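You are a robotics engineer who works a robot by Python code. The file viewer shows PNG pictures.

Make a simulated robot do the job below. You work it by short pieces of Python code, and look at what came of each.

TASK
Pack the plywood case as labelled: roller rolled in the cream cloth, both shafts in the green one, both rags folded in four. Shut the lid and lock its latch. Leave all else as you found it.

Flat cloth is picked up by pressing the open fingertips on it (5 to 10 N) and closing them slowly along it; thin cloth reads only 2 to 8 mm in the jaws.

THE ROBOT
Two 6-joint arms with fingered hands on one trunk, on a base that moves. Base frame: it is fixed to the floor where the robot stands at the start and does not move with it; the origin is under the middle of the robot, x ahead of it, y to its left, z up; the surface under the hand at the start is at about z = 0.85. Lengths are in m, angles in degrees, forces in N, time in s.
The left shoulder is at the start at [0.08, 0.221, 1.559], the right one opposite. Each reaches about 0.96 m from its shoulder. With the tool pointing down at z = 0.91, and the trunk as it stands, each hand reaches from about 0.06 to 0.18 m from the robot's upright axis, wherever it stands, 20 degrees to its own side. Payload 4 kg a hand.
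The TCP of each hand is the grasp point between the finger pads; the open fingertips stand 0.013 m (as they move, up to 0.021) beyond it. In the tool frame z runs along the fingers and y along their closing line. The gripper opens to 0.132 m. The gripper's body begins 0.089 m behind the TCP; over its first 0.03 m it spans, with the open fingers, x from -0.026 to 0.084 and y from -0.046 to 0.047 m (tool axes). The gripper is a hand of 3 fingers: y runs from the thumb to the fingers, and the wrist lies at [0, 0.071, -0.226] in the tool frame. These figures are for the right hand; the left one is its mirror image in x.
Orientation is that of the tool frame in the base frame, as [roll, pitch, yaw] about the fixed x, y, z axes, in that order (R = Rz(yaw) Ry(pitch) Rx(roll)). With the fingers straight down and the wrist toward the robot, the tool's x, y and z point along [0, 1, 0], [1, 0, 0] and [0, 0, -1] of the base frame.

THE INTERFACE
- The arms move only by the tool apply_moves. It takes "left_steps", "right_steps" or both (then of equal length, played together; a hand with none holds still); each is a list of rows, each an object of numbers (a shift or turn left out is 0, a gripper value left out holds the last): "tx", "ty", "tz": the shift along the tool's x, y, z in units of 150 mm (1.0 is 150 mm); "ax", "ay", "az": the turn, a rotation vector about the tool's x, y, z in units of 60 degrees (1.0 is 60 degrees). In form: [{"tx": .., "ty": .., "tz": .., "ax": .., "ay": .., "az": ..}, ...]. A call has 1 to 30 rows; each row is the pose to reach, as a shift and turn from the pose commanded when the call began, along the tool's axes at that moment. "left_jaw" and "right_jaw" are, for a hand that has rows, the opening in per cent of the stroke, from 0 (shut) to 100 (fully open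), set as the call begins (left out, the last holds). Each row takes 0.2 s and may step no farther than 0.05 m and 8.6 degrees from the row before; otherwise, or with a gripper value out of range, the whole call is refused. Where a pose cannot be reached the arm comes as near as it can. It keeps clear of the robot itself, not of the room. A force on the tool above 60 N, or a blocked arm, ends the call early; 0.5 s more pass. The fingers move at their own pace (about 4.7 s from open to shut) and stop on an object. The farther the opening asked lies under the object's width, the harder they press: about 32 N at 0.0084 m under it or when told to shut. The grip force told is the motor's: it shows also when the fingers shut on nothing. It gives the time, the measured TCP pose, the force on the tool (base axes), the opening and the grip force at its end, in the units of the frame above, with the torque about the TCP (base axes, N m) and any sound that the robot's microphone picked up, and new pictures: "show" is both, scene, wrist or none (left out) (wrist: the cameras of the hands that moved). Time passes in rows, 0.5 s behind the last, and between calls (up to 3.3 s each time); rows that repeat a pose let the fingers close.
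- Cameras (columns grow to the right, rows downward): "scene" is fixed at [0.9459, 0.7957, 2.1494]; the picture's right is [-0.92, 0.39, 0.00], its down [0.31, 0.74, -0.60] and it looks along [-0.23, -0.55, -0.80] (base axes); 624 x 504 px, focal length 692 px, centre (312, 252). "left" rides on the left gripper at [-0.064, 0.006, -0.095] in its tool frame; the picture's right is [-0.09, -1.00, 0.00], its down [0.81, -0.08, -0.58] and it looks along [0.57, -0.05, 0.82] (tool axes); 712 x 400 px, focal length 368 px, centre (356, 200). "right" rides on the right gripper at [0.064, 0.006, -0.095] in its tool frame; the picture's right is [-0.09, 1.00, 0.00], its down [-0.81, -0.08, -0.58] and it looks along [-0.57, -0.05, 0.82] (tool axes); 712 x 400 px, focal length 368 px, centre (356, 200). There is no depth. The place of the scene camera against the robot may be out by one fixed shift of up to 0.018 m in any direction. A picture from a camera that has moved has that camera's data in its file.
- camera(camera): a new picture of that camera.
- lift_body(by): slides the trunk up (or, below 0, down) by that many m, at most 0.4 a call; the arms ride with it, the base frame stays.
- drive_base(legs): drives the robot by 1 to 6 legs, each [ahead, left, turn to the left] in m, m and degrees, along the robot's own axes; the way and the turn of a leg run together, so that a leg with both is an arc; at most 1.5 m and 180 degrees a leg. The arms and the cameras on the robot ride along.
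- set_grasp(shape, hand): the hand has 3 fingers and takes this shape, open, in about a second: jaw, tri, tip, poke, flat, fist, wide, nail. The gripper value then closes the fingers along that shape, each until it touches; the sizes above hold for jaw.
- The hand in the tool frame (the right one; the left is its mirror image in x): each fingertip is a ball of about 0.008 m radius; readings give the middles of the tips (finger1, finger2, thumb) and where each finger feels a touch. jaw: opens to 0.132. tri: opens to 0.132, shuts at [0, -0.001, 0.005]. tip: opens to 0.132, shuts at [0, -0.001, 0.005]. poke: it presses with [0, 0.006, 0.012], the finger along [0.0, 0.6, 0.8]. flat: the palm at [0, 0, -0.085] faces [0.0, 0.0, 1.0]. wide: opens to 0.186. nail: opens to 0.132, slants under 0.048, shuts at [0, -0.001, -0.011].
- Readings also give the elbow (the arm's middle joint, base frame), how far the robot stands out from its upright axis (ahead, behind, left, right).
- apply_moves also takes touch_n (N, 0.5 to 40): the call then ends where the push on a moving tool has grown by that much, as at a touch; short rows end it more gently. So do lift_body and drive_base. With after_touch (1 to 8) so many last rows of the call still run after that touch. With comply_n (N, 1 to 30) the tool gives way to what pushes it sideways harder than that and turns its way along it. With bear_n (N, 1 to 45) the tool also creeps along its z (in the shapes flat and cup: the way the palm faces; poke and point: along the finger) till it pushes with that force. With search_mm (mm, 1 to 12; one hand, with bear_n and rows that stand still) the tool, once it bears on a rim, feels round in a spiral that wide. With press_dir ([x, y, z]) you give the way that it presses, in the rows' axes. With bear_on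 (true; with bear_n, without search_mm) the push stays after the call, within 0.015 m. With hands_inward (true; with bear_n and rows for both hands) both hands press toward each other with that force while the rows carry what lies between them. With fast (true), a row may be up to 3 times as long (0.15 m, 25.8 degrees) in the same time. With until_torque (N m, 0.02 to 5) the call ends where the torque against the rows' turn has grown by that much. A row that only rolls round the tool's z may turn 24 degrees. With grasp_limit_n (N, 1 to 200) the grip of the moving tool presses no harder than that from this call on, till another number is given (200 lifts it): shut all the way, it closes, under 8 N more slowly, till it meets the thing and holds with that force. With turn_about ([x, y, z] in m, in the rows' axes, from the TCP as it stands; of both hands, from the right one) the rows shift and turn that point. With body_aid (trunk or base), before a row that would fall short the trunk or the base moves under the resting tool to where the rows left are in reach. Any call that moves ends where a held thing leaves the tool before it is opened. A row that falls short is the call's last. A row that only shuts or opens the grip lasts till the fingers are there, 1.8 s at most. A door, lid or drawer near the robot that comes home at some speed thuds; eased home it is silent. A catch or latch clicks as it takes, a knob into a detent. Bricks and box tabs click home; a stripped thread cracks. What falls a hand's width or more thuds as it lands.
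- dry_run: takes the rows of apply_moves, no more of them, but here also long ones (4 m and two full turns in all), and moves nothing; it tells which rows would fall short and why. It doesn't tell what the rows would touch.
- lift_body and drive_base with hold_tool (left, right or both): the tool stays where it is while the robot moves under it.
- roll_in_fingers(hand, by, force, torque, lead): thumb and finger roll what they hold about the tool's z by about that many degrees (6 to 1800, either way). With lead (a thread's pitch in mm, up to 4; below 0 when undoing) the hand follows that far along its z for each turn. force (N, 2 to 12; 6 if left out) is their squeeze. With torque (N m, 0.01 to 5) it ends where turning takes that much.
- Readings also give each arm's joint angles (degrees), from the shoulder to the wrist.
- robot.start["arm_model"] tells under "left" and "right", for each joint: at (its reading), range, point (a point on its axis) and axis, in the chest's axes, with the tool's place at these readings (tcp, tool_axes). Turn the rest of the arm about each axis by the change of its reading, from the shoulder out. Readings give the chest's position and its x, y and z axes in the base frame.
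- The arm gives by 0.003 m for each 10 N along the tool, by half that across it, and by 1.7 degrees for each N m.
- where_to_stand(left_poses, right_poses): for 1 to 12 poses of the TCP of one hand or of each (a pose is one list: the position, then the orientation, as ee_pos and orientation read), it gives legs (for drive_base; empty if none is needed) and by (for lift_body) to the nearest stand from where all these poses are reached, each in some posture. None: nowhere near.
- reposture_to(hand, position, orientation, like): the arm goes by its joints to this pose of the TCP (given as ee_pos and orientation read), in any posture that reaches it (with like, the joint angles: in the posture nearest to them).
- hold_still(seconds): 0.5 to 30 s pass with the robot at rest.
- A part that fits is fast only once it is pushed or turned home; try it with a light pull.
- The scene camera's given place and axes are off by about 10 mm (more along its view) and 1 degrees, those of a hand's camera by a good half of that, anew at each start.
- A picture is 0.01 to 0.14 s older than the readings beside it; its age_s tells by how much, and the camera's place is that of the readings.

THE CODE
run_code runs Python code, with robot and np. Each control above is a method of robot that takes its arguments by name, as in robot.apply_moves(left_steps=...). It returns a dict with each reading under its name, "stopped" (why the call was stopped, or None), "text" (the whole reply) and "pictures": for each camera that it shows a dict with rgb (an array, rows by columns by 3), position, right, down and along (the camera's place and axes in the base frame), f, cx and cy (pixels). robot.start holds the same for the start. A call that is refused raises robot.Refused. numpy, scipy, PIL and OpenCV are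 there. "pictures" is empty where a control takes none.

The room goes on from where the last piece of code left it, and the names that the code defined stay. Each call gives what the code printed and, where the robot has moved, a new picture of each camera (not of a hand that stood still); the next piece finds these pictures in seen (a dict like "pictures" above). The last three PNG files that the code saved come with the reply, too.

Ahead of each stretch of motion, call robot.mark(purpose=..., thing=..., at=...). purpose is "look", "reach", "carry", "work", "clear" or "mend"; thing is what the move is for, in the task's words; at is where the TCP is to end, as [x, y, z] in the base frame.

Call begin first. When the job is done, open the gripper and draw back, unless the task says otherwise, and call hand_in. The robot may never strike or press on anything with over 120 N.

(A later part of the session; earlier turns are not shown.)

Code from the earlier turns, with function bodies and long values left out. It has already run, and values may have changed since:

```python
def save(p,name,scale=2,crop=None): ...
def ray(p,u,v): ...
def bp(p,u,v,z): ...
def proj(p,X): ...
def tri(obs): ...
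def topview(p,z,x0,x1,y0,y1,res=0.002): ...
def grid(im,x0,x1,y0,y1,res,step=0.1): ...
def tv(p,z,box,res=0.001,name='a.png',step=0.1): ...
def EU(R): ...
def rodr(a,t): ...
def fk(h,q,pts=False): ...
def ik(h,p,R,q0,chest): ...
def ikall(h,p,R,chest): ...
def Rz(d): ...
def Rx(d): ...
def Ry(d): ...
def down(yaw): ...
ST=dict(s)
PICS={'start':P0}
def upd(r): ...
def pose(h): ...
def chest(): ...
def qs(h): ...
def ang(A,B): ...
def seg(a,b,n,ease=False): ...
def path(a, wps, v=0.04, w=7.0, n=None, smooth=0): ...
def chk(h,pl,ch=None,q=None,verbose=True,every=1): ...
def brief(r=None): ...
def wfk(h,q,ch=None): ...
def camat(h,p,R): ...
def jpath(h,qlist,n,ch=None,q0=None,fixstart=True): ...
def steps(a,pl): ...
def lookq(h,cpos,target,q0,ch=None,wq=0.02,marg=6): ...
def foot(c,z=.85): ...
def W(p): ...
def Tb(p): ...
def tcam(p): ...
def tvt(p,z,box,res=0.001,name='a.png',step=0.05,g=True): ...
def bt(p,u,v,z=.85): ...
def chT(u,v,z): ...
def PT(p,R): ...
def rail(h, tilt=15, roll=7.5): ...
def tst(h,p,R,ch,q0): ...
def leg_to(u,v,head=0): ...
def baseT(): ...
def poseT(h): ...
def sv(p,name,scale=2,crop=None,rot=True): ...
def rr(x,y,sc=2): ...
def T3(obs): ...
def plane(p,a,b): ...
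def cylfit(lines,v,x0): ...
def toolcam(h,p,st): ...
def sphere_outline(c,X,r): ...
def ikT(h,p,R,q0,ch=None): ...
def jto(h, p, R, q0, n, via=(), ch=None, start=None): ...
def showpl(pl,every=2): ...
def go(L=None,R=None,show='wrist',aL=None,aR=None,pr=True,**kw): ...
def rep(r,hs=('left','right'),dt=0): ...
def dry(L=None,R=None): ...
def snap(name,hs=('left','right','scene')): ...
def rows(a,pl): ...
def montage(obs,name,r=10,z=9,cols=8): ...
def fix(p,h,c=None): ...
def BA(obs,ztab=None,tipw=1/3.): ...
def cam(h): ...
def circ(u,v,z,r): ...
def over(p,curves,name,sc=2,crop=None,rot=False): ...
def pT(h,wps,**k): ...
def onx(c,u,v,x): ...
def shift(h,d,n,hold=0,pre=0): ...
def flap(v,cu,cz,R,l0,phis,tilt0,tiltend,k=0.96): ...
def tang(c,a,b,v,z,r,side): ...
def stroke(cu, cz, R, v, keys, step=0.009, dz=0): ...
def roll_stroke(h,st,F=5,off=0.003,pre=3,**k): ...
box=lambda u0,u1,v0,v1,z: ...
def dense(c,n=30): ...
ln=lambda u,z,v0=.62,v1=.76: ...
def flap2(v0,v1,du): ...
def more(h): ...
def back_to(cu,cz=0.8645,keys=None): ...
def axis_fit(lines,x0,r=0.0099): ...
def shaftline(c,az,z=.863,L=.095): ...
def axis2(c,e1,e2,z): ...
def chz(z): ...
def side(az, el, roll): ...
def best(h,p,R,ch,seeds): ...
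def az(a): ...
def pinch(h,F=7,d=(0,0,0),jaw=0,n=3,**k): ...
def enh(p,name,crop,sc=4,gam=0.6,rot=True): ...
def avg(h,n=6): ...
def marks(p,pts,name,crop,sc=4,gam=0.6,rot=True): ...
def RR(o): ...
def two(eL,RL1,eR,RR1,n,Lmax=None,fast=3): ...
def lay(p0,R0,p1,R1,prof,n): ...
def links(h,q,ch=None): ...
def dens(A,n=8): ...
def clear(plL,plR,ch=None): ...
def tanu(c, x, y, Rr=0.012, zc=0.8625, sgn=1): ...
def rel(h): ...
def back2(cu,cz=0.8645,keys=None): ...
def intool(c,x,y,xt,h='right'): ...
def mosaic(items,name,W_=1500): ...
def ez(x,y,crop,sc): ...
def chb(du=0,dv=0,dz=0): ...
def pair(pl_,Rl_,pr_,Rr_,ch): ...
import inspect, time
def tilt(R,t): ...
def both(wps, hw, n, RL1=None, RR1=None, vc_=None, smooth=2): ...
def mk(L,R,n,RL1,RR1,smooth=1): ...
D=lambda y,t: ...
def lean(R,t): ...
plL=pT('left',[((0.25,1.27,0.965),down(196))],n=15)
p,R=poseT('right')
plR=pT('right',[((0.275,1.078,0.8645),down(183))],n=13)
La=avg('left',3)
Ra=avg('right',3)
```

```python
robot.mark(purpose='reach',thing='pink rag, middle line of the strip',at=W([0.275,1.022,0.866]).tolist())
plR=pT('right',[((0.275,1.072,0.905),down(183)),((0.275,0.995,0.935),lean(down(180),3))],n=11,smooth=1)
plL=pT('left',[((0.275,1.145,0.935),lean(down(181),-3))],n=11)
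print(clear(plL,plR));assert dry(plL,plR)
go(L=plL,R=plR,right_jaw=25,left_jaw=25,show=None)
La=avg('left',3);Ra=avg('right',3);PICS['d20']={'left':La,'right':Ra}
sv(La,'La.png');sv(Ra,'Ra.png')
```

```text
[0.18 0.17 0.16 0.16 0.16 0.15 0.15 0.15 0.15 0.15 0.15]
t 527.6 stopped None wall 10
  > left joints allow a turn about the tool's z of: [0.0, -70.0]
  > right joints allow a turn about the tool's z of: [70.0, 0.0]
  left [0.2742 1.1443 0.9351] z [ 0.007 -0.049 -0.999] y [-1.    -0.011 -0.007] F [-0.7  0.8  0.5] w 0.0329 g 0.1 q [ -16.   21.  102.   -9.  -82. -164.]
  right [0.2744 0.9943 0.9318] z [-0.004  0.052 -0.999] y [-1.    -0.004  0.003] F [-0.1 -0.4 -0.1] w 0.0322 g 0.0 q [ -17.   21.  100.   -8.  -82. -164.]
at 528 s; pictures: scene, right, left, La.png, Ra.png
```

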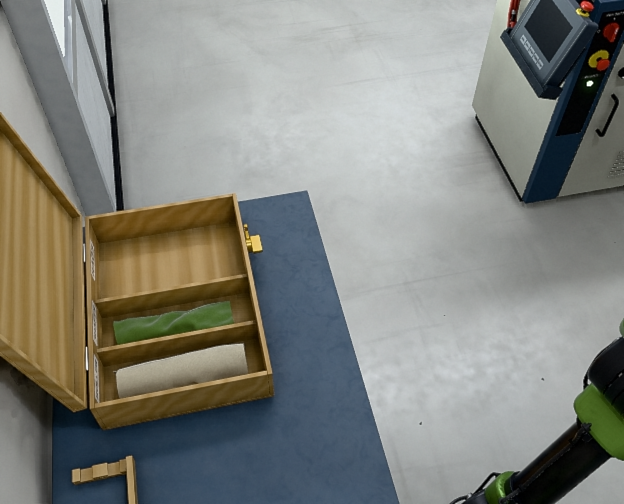

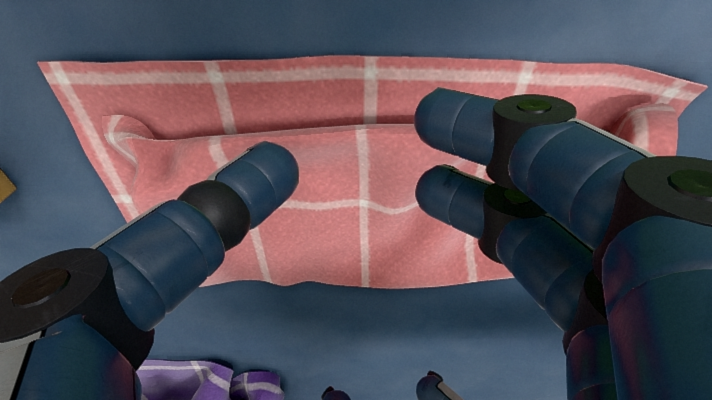

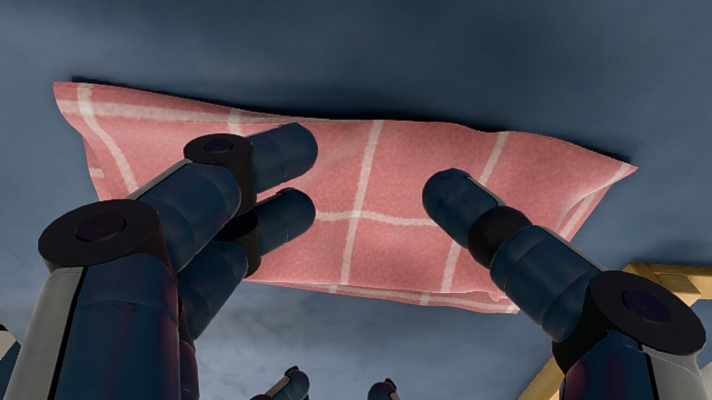

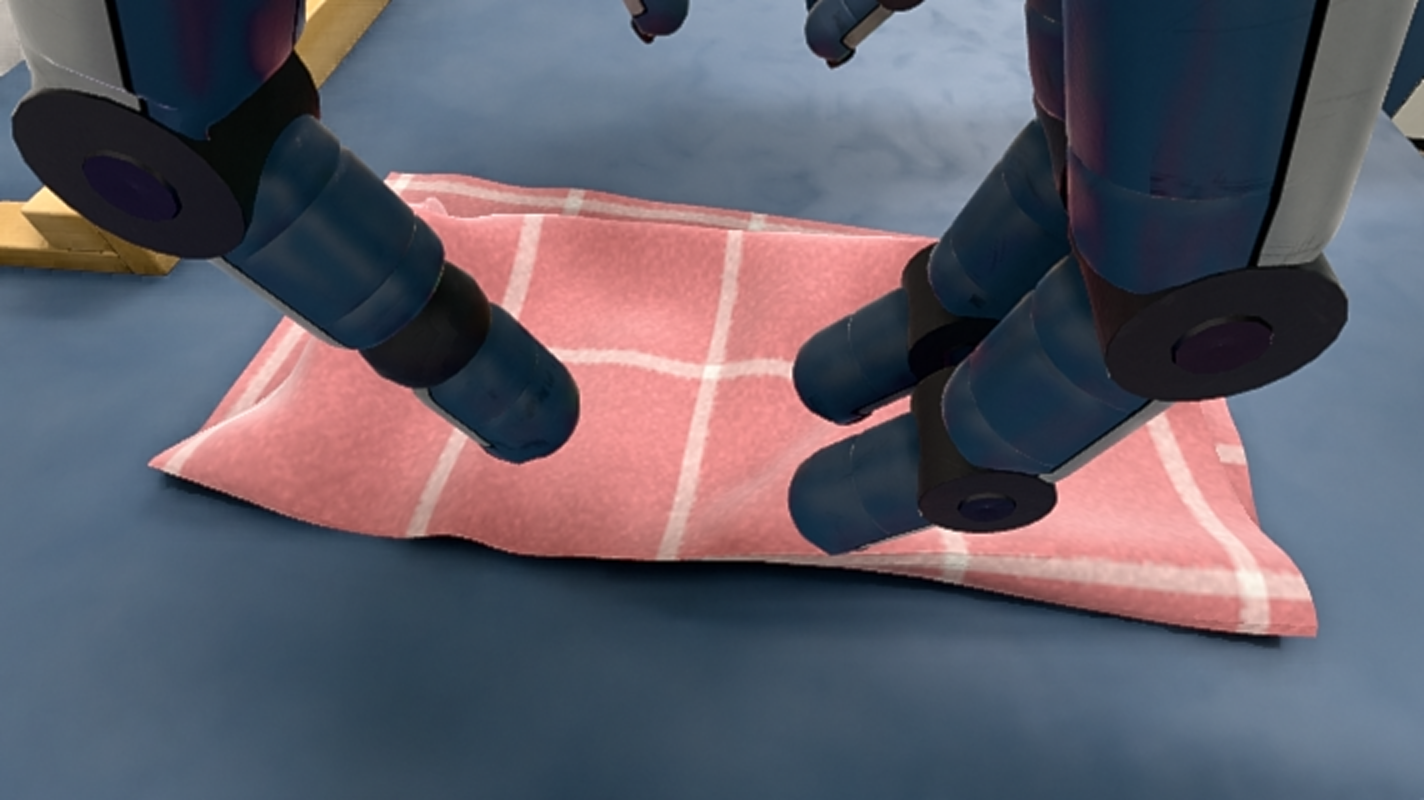

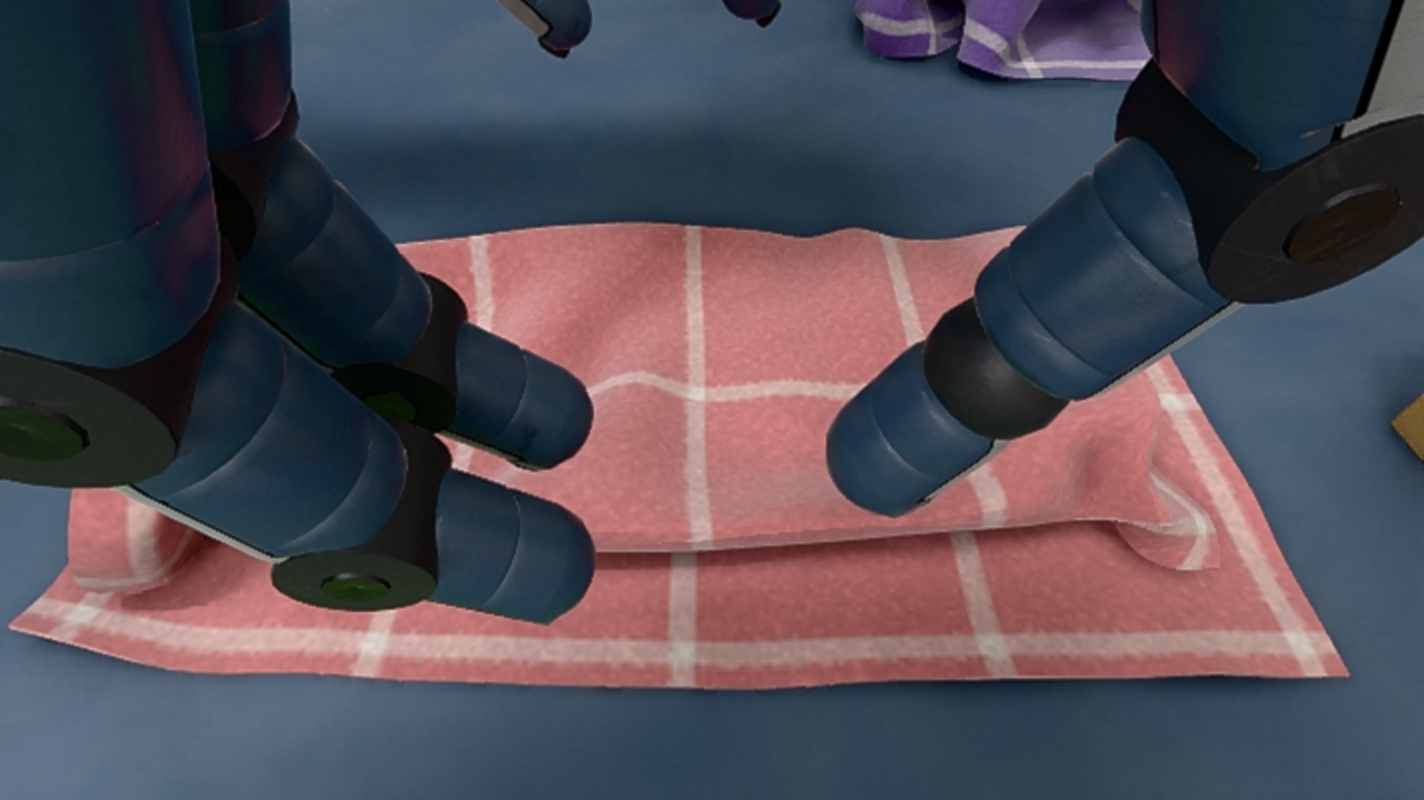

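```python
for nm,px,z in [('botE',(683,686),0.852),('hem',(702,548),0.862),('x',(696,392),0.856),('c1',(10,627),0.852),('c2',(1349,676),0.852),('fold',(694,226),0.865)]:
    print('R',nm,bt(Ra,*rr(*px),z))
for nm,px,z in [('fold',(667,560),0.858),('x',(712,372),0.856),('e1',(149,464),0.86),('e2',(1316,636),0.858),('crest',(736,230),0.868)]:
    print('L',nm,bt(La,*rr(*px),z))
print(T3([(Ra,*rr(696,392)),(La,*rr(712,372))]))
```

```text
R botE [0.2671 0.9879 0.852 ]
R hem [0.2738 1.0151 0.862 ]
R x [0.2767 1.066  0.856 ]
R c1 [0.1156 1.0161 0.852 ]
R c2 [0.4117 0.9757 0.852 ]
R fold [0.2814 1.1271 0.865 ]
L fold [0.283  1.1344 0.858 ]
L x [0.2782 1.0715 0.856 ]
L e1 [0.4246 1.1211 0.86  ]
L e2 [0.1328 1.1387 0.858 ]
L crest [0.2753 1.0199 0.868 ]
(array([0.2777, 1.0688, 0.8527]), [array([-1.4,  0.2]), array([-1.4, -0.1])])
at 528 s; pictures: none, as the robot has not moved
```

```python
def pinch2(F=7,n=7):
    go(L=[pose('left')]*3,R=[pose('right')]*3,bear_n=F,show=None,pr=False)
    return go(L=[pose('left')]*n,R=[pose('right')]*n,left_jaw=0,right_jaw=0,bear_n=F,show=None)
RL1,RR1=lean(down(177),-4),lean(down(174),4)
plL=pT('left',[((0.2805,1.1165,0.895),RL1),((0.2805,1.114,0.869),RL1)],n=7,smooth=1)
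plR=pT('right',[((0.2725,1.018,0.895),RR1),((0.2725,1.021,0.869),RR1)],n=7,smooth=1)
assert dry(plL,plR)
go(L=plL,R=plR,show=None,pr=False)
pinch2()
print(ST['left_fingertips'],ST['right_fingertips'])
La=avg('left',3);Ra=avg('right',3);PICS['d21']={'left':La,'right':Ra}
sv(La,'La.png');sv(Ra,'Ra.png')
```

```text
t 535.3 stopped None wall 31
  > left_mean force: [-1.12, -0.98, 7.01]
  > right_mean force: [-0.5, 0.86, 7.15]
  > left joints allow a turn about the tool's z of: [0.0, -30.0]
  > right joints allow a turn about the tool's z of: [30.0, -10.0]
  left [0.2808 1.1126 0.865 ] z [-0.    -0.073 -0.997] y [-0.999  0.052 -0.003] F [-0.7 -0.7  6.8] w 0.0 g 32.6 q [ -18.   19.   91.   -7.  -70. -163.]
  right [0.2732 1.0229 0.8659] z [ 0.006  0.073 -0.997] y [-0.995  0.103  0.002] F [-0.9  0.5  7.2] w 0.0003 g 31.9 q [ -20.   19.   92.  -14.  -73. -153.]
[[-0.0119, 0.0025, 0.0043], [0.0128, -0.0046, 0.002], [-0.0001, -0.0057, 0.0023]] [[0.0113, 0.0029, 0.0053], [-0.012, 0.0038, 0.0065], [-0.0005, -0.0133, 0.0035]]
at 536 s; pictures: scene, right, left, La.png, Ra.png
```

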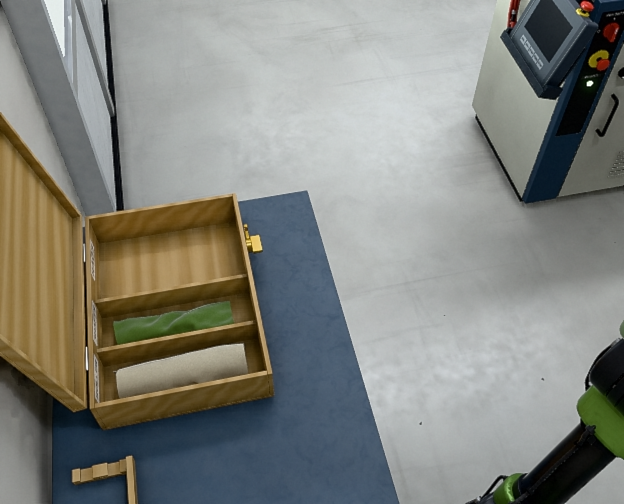

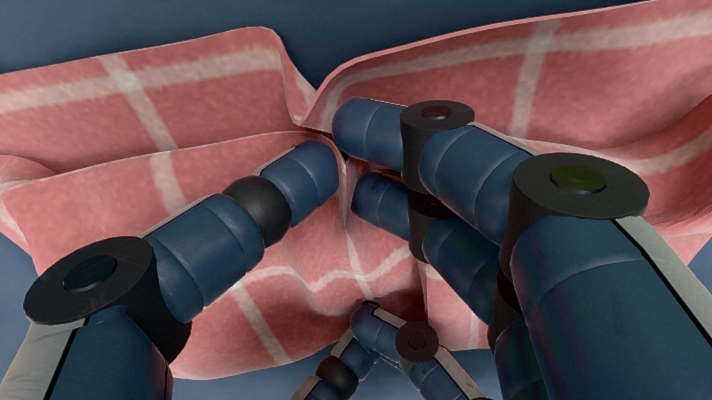

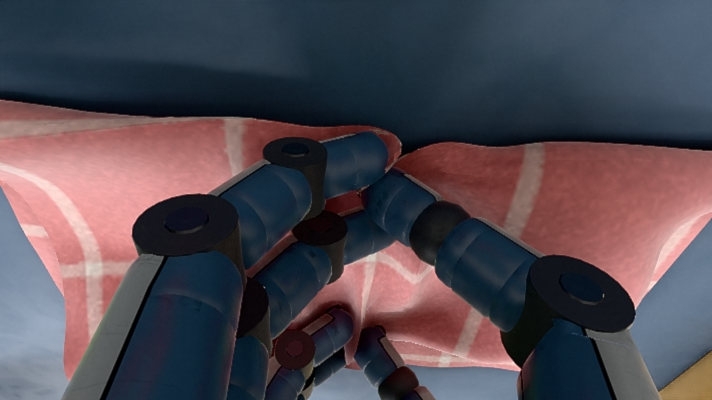

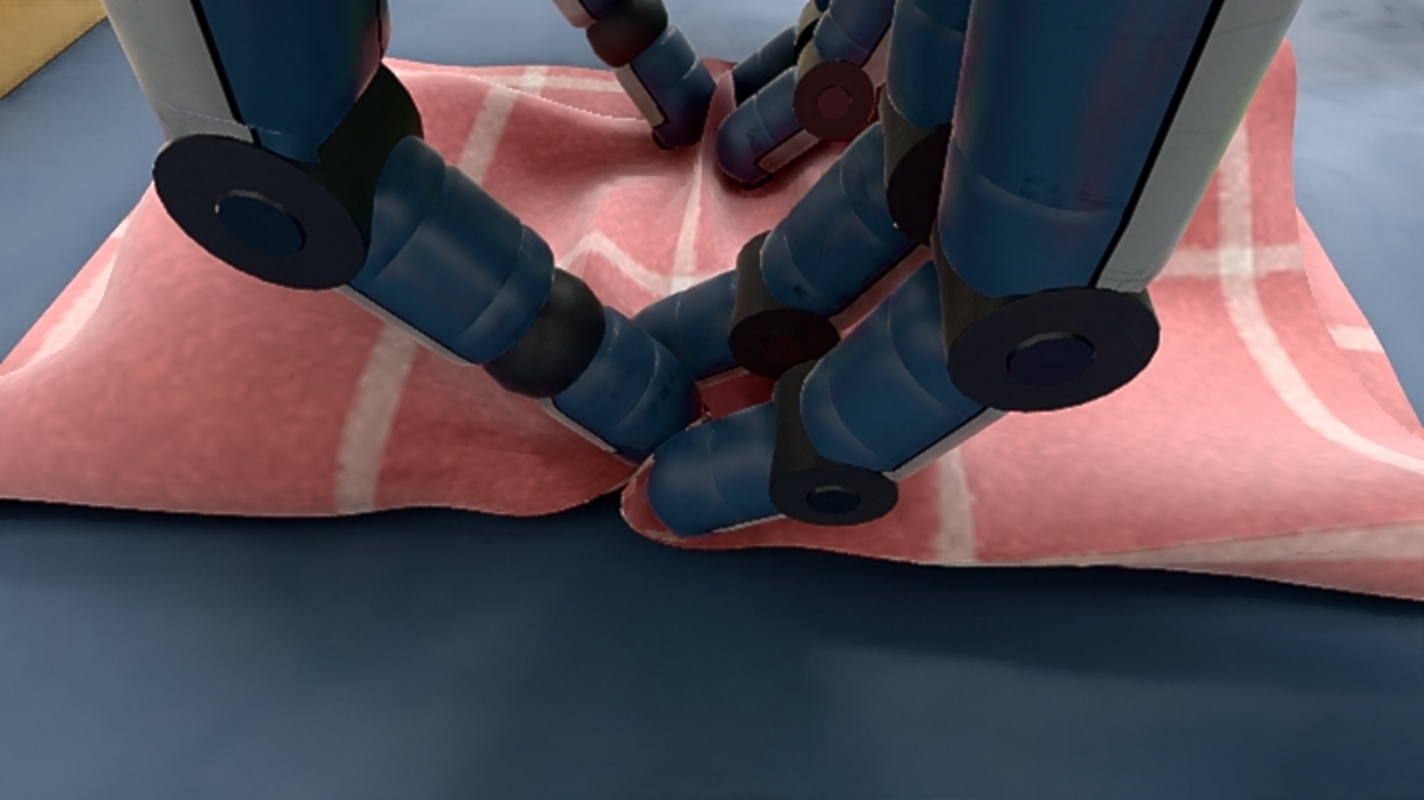

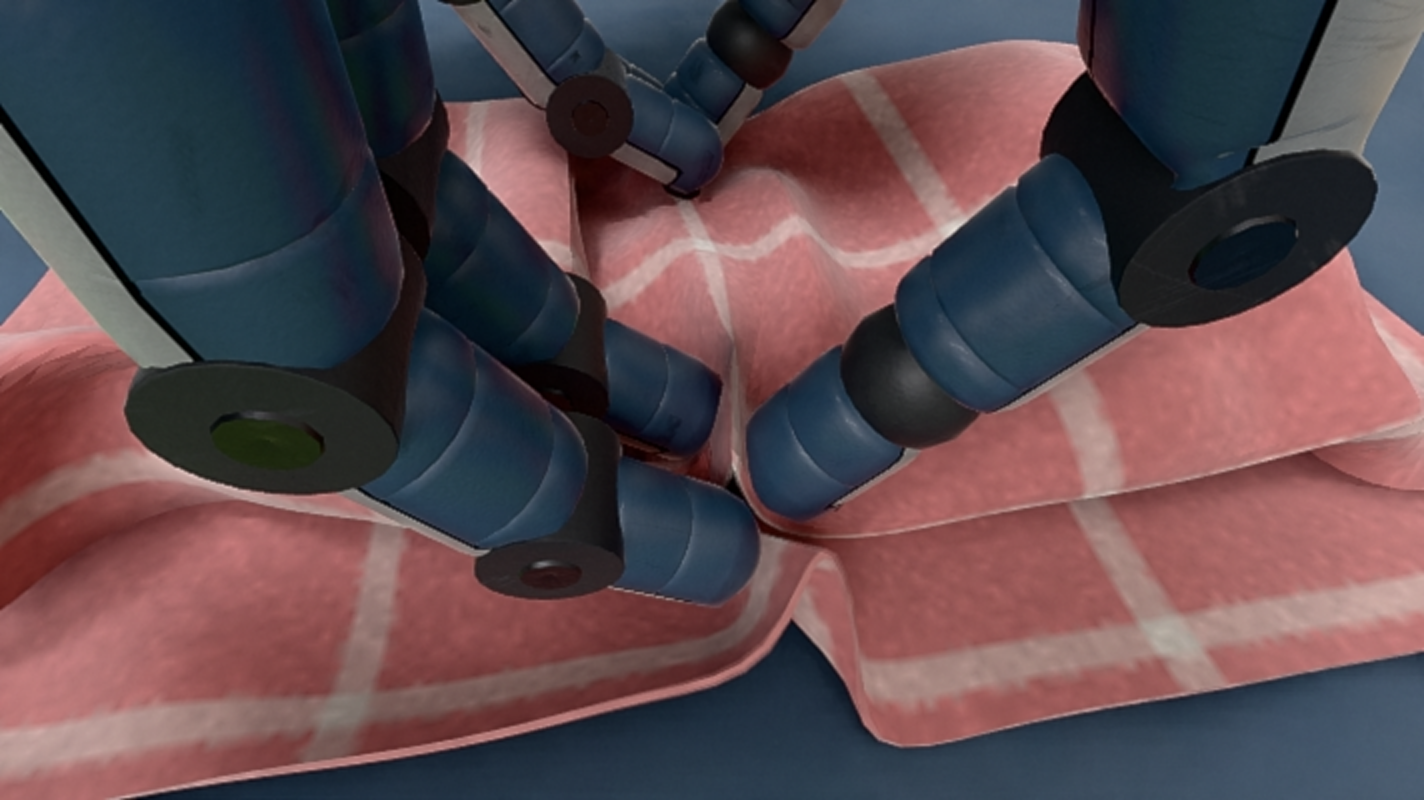

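```python
robot.mark(purpose='work',thing='pink rag, second fold',at=W([0.273,1.023,1.03]).tolist())
go(L=shift('left',(0,0,0.032),4),R=shift('right',(0,0,0.032),4),show=None)
print(ST['left_fingertips'],ST['right_fingertips'])
La=avg('left',3);Ra=avg('right',3);PICS['d22']={'left':La,'right':Ra}
sv(La,'La.png');sv(Ra,'Ra.png')
```

```text
t 536.9 stopped None wall 10
  > left joints allow a turn about the tool's z of: [0.0, -30.0]
  > right joints allow a turn about the tool's z of: [30.0, -10.0]
  left [0.2806 1.1135 0.8931] z [-0.002 -0.075 -0.997] y [-0.999  0.054 -0.002] F [ 0.2 -0.5 -0.6] w 0.0 g 32.5 q [ -18.   20.   94.   -7.  -75. -164.]
  right [0.2728 1.022  0.8946] z [ 0.     0.072 -0.997] y [-0.995  0.102  0.007] F [ 0.1  0.3 -0.2] w 0.0 g 31.8 q [ -20.   20.   95.  -14.  -78. -154.]
[[-0.0119, 0.0025, 0.0043], [0.0128, -0.0046, 0.002], [-0.0001, -0.0057, 0.0023]] [[0.0119, -0.0056, 0.002], [-0.0121, 0.0041, 0.0051], [-0.0009, -0.0091, 0.002]]
at 537 s; pictures: scene, right, left, La.png, Ra.png
```

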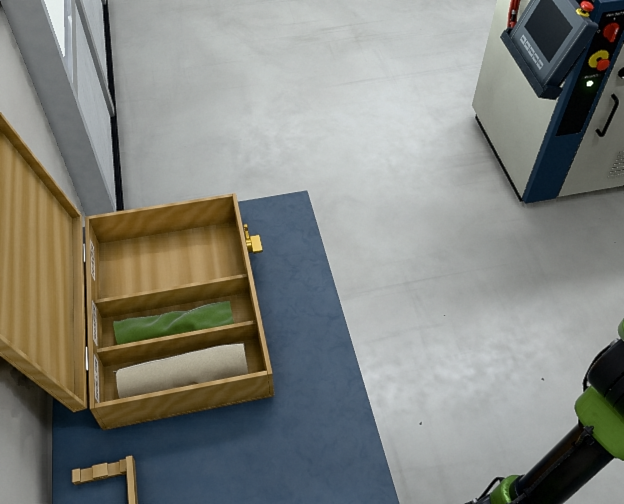

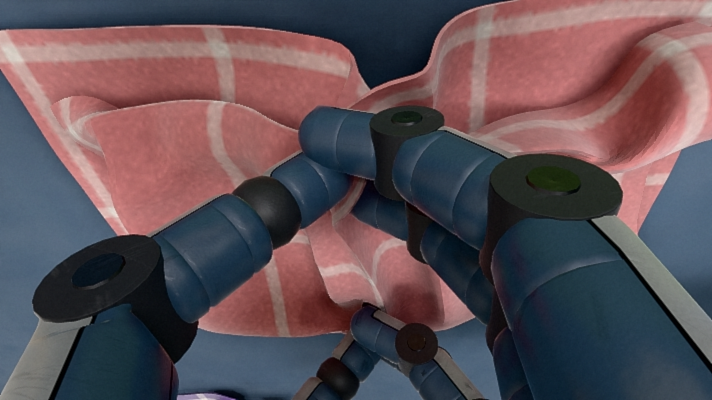

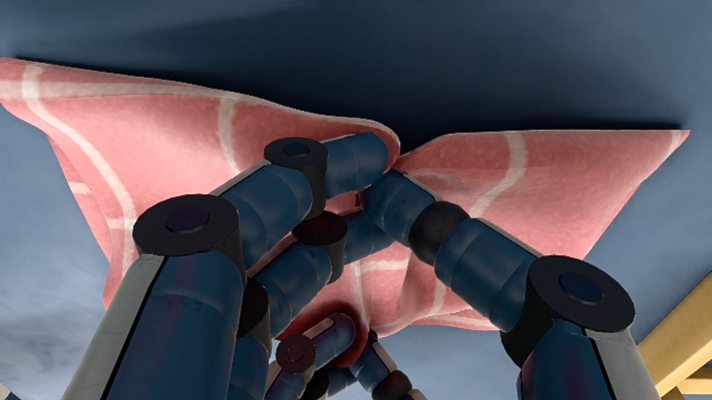

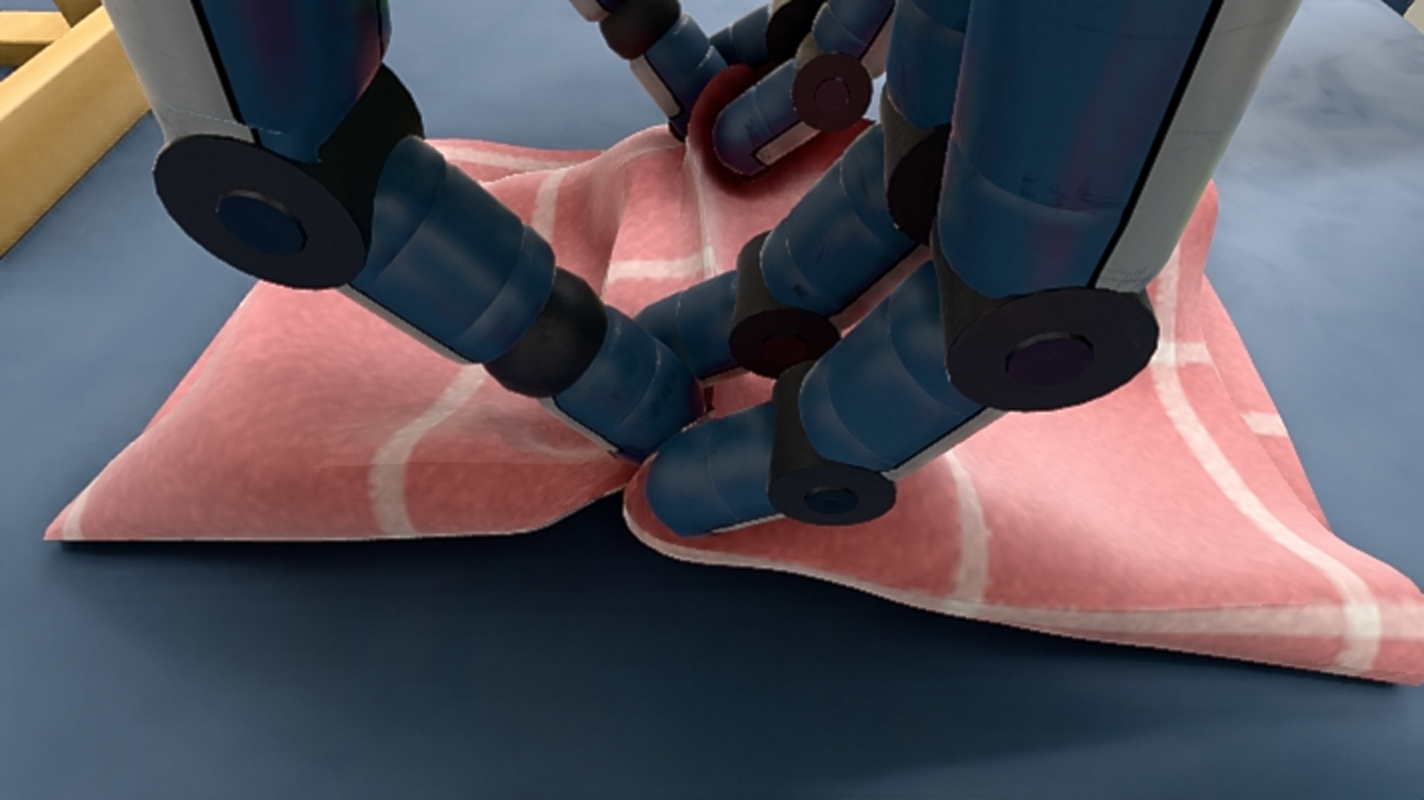

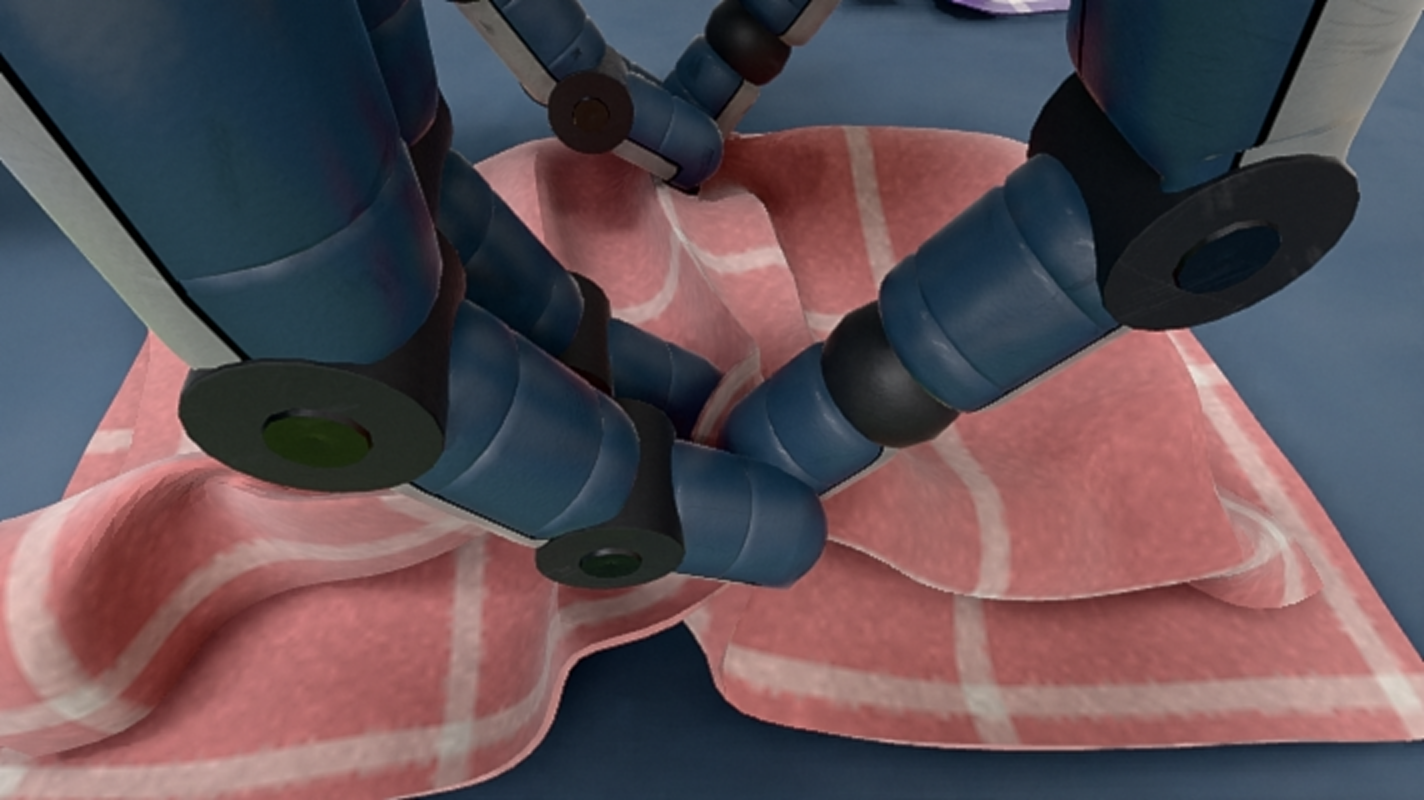

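```python
A=PICS['d21']['right']
print(bt(A,*rr(1205,683),0.852),bt(A,*rr(325,762),0.852),bt(A,*rr(880,742),0.852))
print(bt(Ra,*rr(1000,740),0.852),bt(Ra,*rr(450,785),0.852),bt(Ra,*rr(735,705),0.852))
enh(Ra,'a.png',(200,230,520,400),sc=4.5,gam=0.7)
```

```text
[0.3298 0.9837 0.852 ] [0.2203 0.9968 0.852 ] [0.2865 0.9854 0.852 ]
[0.3119 0.987  0.852 ] [0.2264 0.9982 0.852 ] [0.2719 1.0008 0.852 ]
at 537 s; pictures: a.png
```

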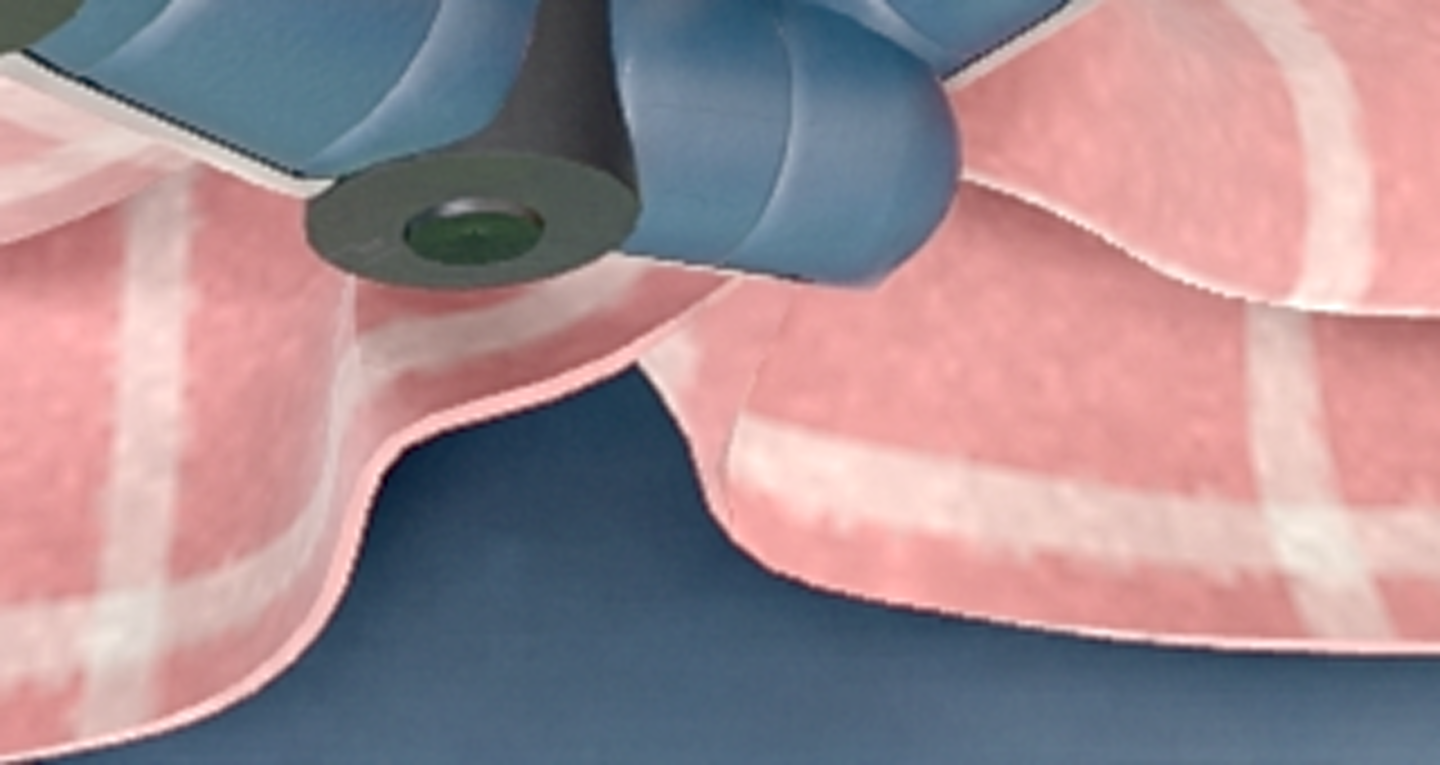

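```python
print(ST['stands out'])
RL1,RR1=tilt(lean(down(182),-4),6),tilt(lean(down(178),4),6)
plL=pT('left',[((0.279,1.1135,1.01),lean(down(179),-4)),((0.28,1.1135,1.125),RL1)],n=12)
plR=pT('right',[((0.275,1.022,1.01),lean(down(176),4)),((0.28,1.0225,1.125),RR1)],n=12)
chk('left',plL);chk('right',plR);assert dry(plL,plR)
robot.mark(purpose='carry',thing='pink rag, folded in four',at=W([0.28,1.0225,1.125]).tolist())
go(L=plL,R=plR,show=None)
print(ST['left_fingertips'],ST['right_fingertips'])
La=avg('left',3);Ra=avg('right',3);PICS['d23']={'left':La,'right':Ra}
sv(La,'La.png');sv(Ra,'Ra.png')
```

```text
[0.68, 0.29, 0.31, 0.31]
left n 12 bad [] qend [ -20.   38.  110.  -13. -102. -165.] min [ -20.   22.   95.  -13. -102. -165.] max [ -18.   38.  110.   -7.  -77. -164.]
right n 12 bad [] qend [ -20.   38.  109.  -13. -102. -164.] min [ -20.   22.   96.  -13. -102. -164.] max [ -20.   38.  109.  -12.  -80. -155.]
t 540.1 stopped None wall 23
  > left joints allow a turn about the tool's z of: [10.0, -30.0]
  > right joints allow a turn about the tool's z of: [30.0, -10.0]
  left [0.2799 1.1131 1.1249] z [ 0.101 -0.065 -0.993] y [-0.995 -0.031 -0.099] F [-0.1 -0.5 -0.2] w 0.0 g 31.9 q [ -20.   37.  111.  -13. -103. -165.]
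  right [0.2798 1.022  1.1254] z [ 0.105  0.071 -0.992] y [-0.994  0.039 -0.103] F [-0.9  0.5 -0.5] w 0.0 g 32.0 q [ -20.   37.  110.  -13. -103. -164.]
[[-0.0119, 0.0025, 0.0043], [0.0128, -0.0046, 0.002], [-0.0001, -0.0057, 0.0023]] [[0.0119, -0.0056, 0.002], [-0.012, 0.0028, 0.0046], [-0.0009, -0.0091, 0.002]]
at 540 s; pictures: scene, right, left, La.png, Ra.png
```

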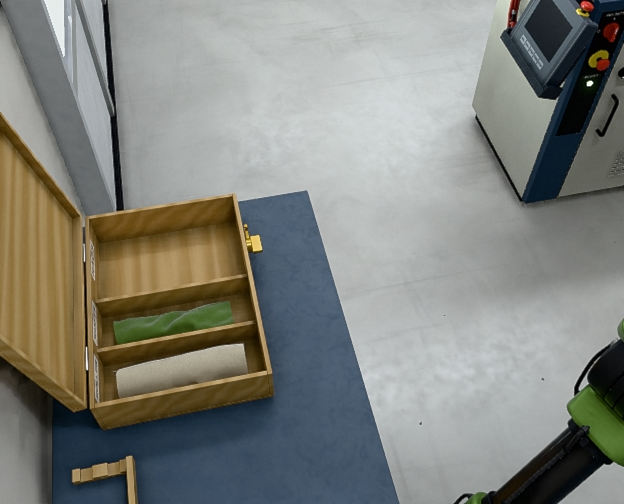

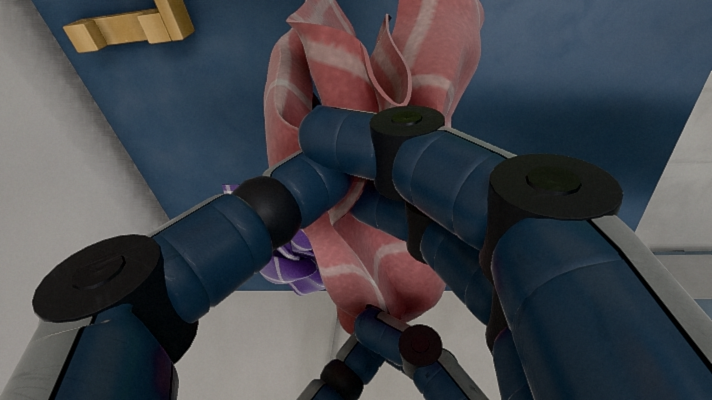

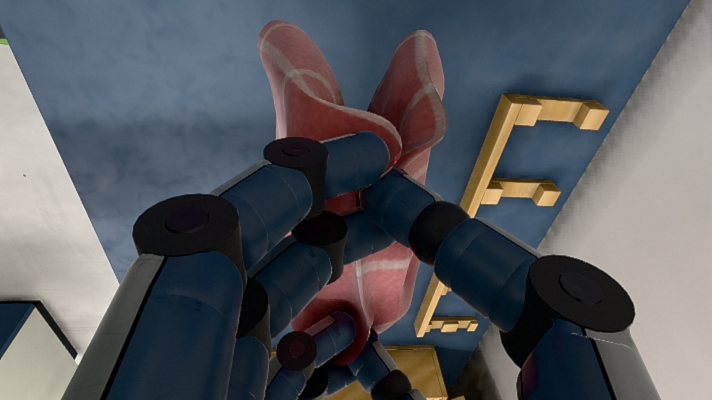

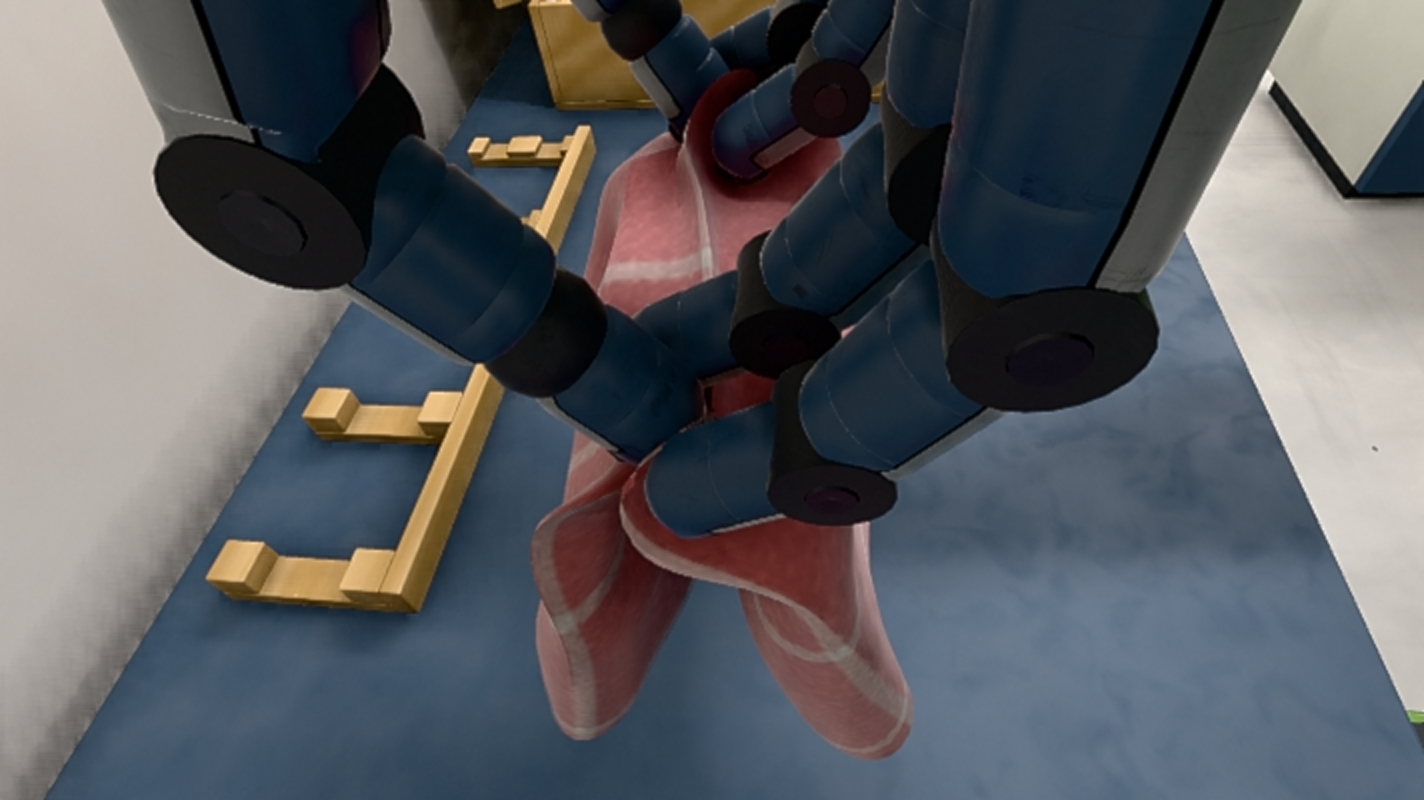

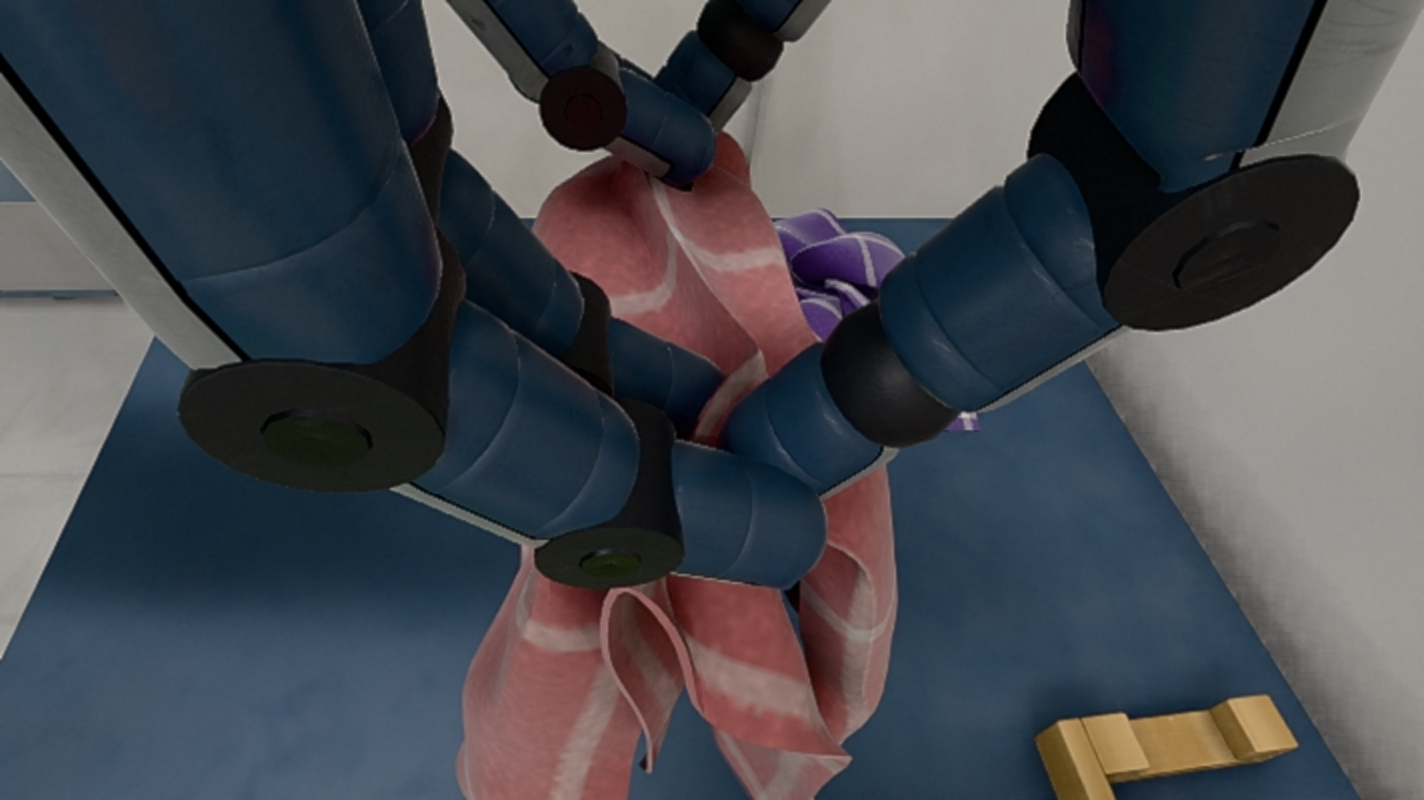

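```python
robot.mark(purpose='carry',thing='pink rag to the RAGS bay',at=W([0.285,0.124,1.125]).tolist())
t0=time.time();r=upd(robot.drive_base(legs=[leg_to(-0.335,0.170)]));rep(r,dt=time.time()-t0);print(baseT())
La=avg('left',3);Ra=avg('right',3);Sc=avg('scene',3);PICS['d24']={'left':La,'right':Ra,'scene':Sc}
sv(La,'La.png');sv(Ra,'Ra.png');save(Sc,'s.png',4,(60,150,380,440))
```

```text
t 545.4 stopped None wall 31
  left [0.2881 0.2269 1.1248] z [ 0.102 -0.066 -0.993] y [-0.994 -0.043 -0.099] F [-0.1 -0.9 -0.3] w 0.0 g 31.8 q [ -20.   37.  111.  -13. -103. -165.]
  right [0.289  0.1354 1.1252] z [ 0.104  0.071 -0.992] y [-0.994  0.028 -0.103] F [-0.4  0.5 -0.3] w 0.0 g 31.9 q [ -20.   37.  110.  -13. -103. -164.]
[-0.3311  0.1733  0.4   ]
at 545 s; pictures: scene, right, left, La.png, Ra.png, s.png
```

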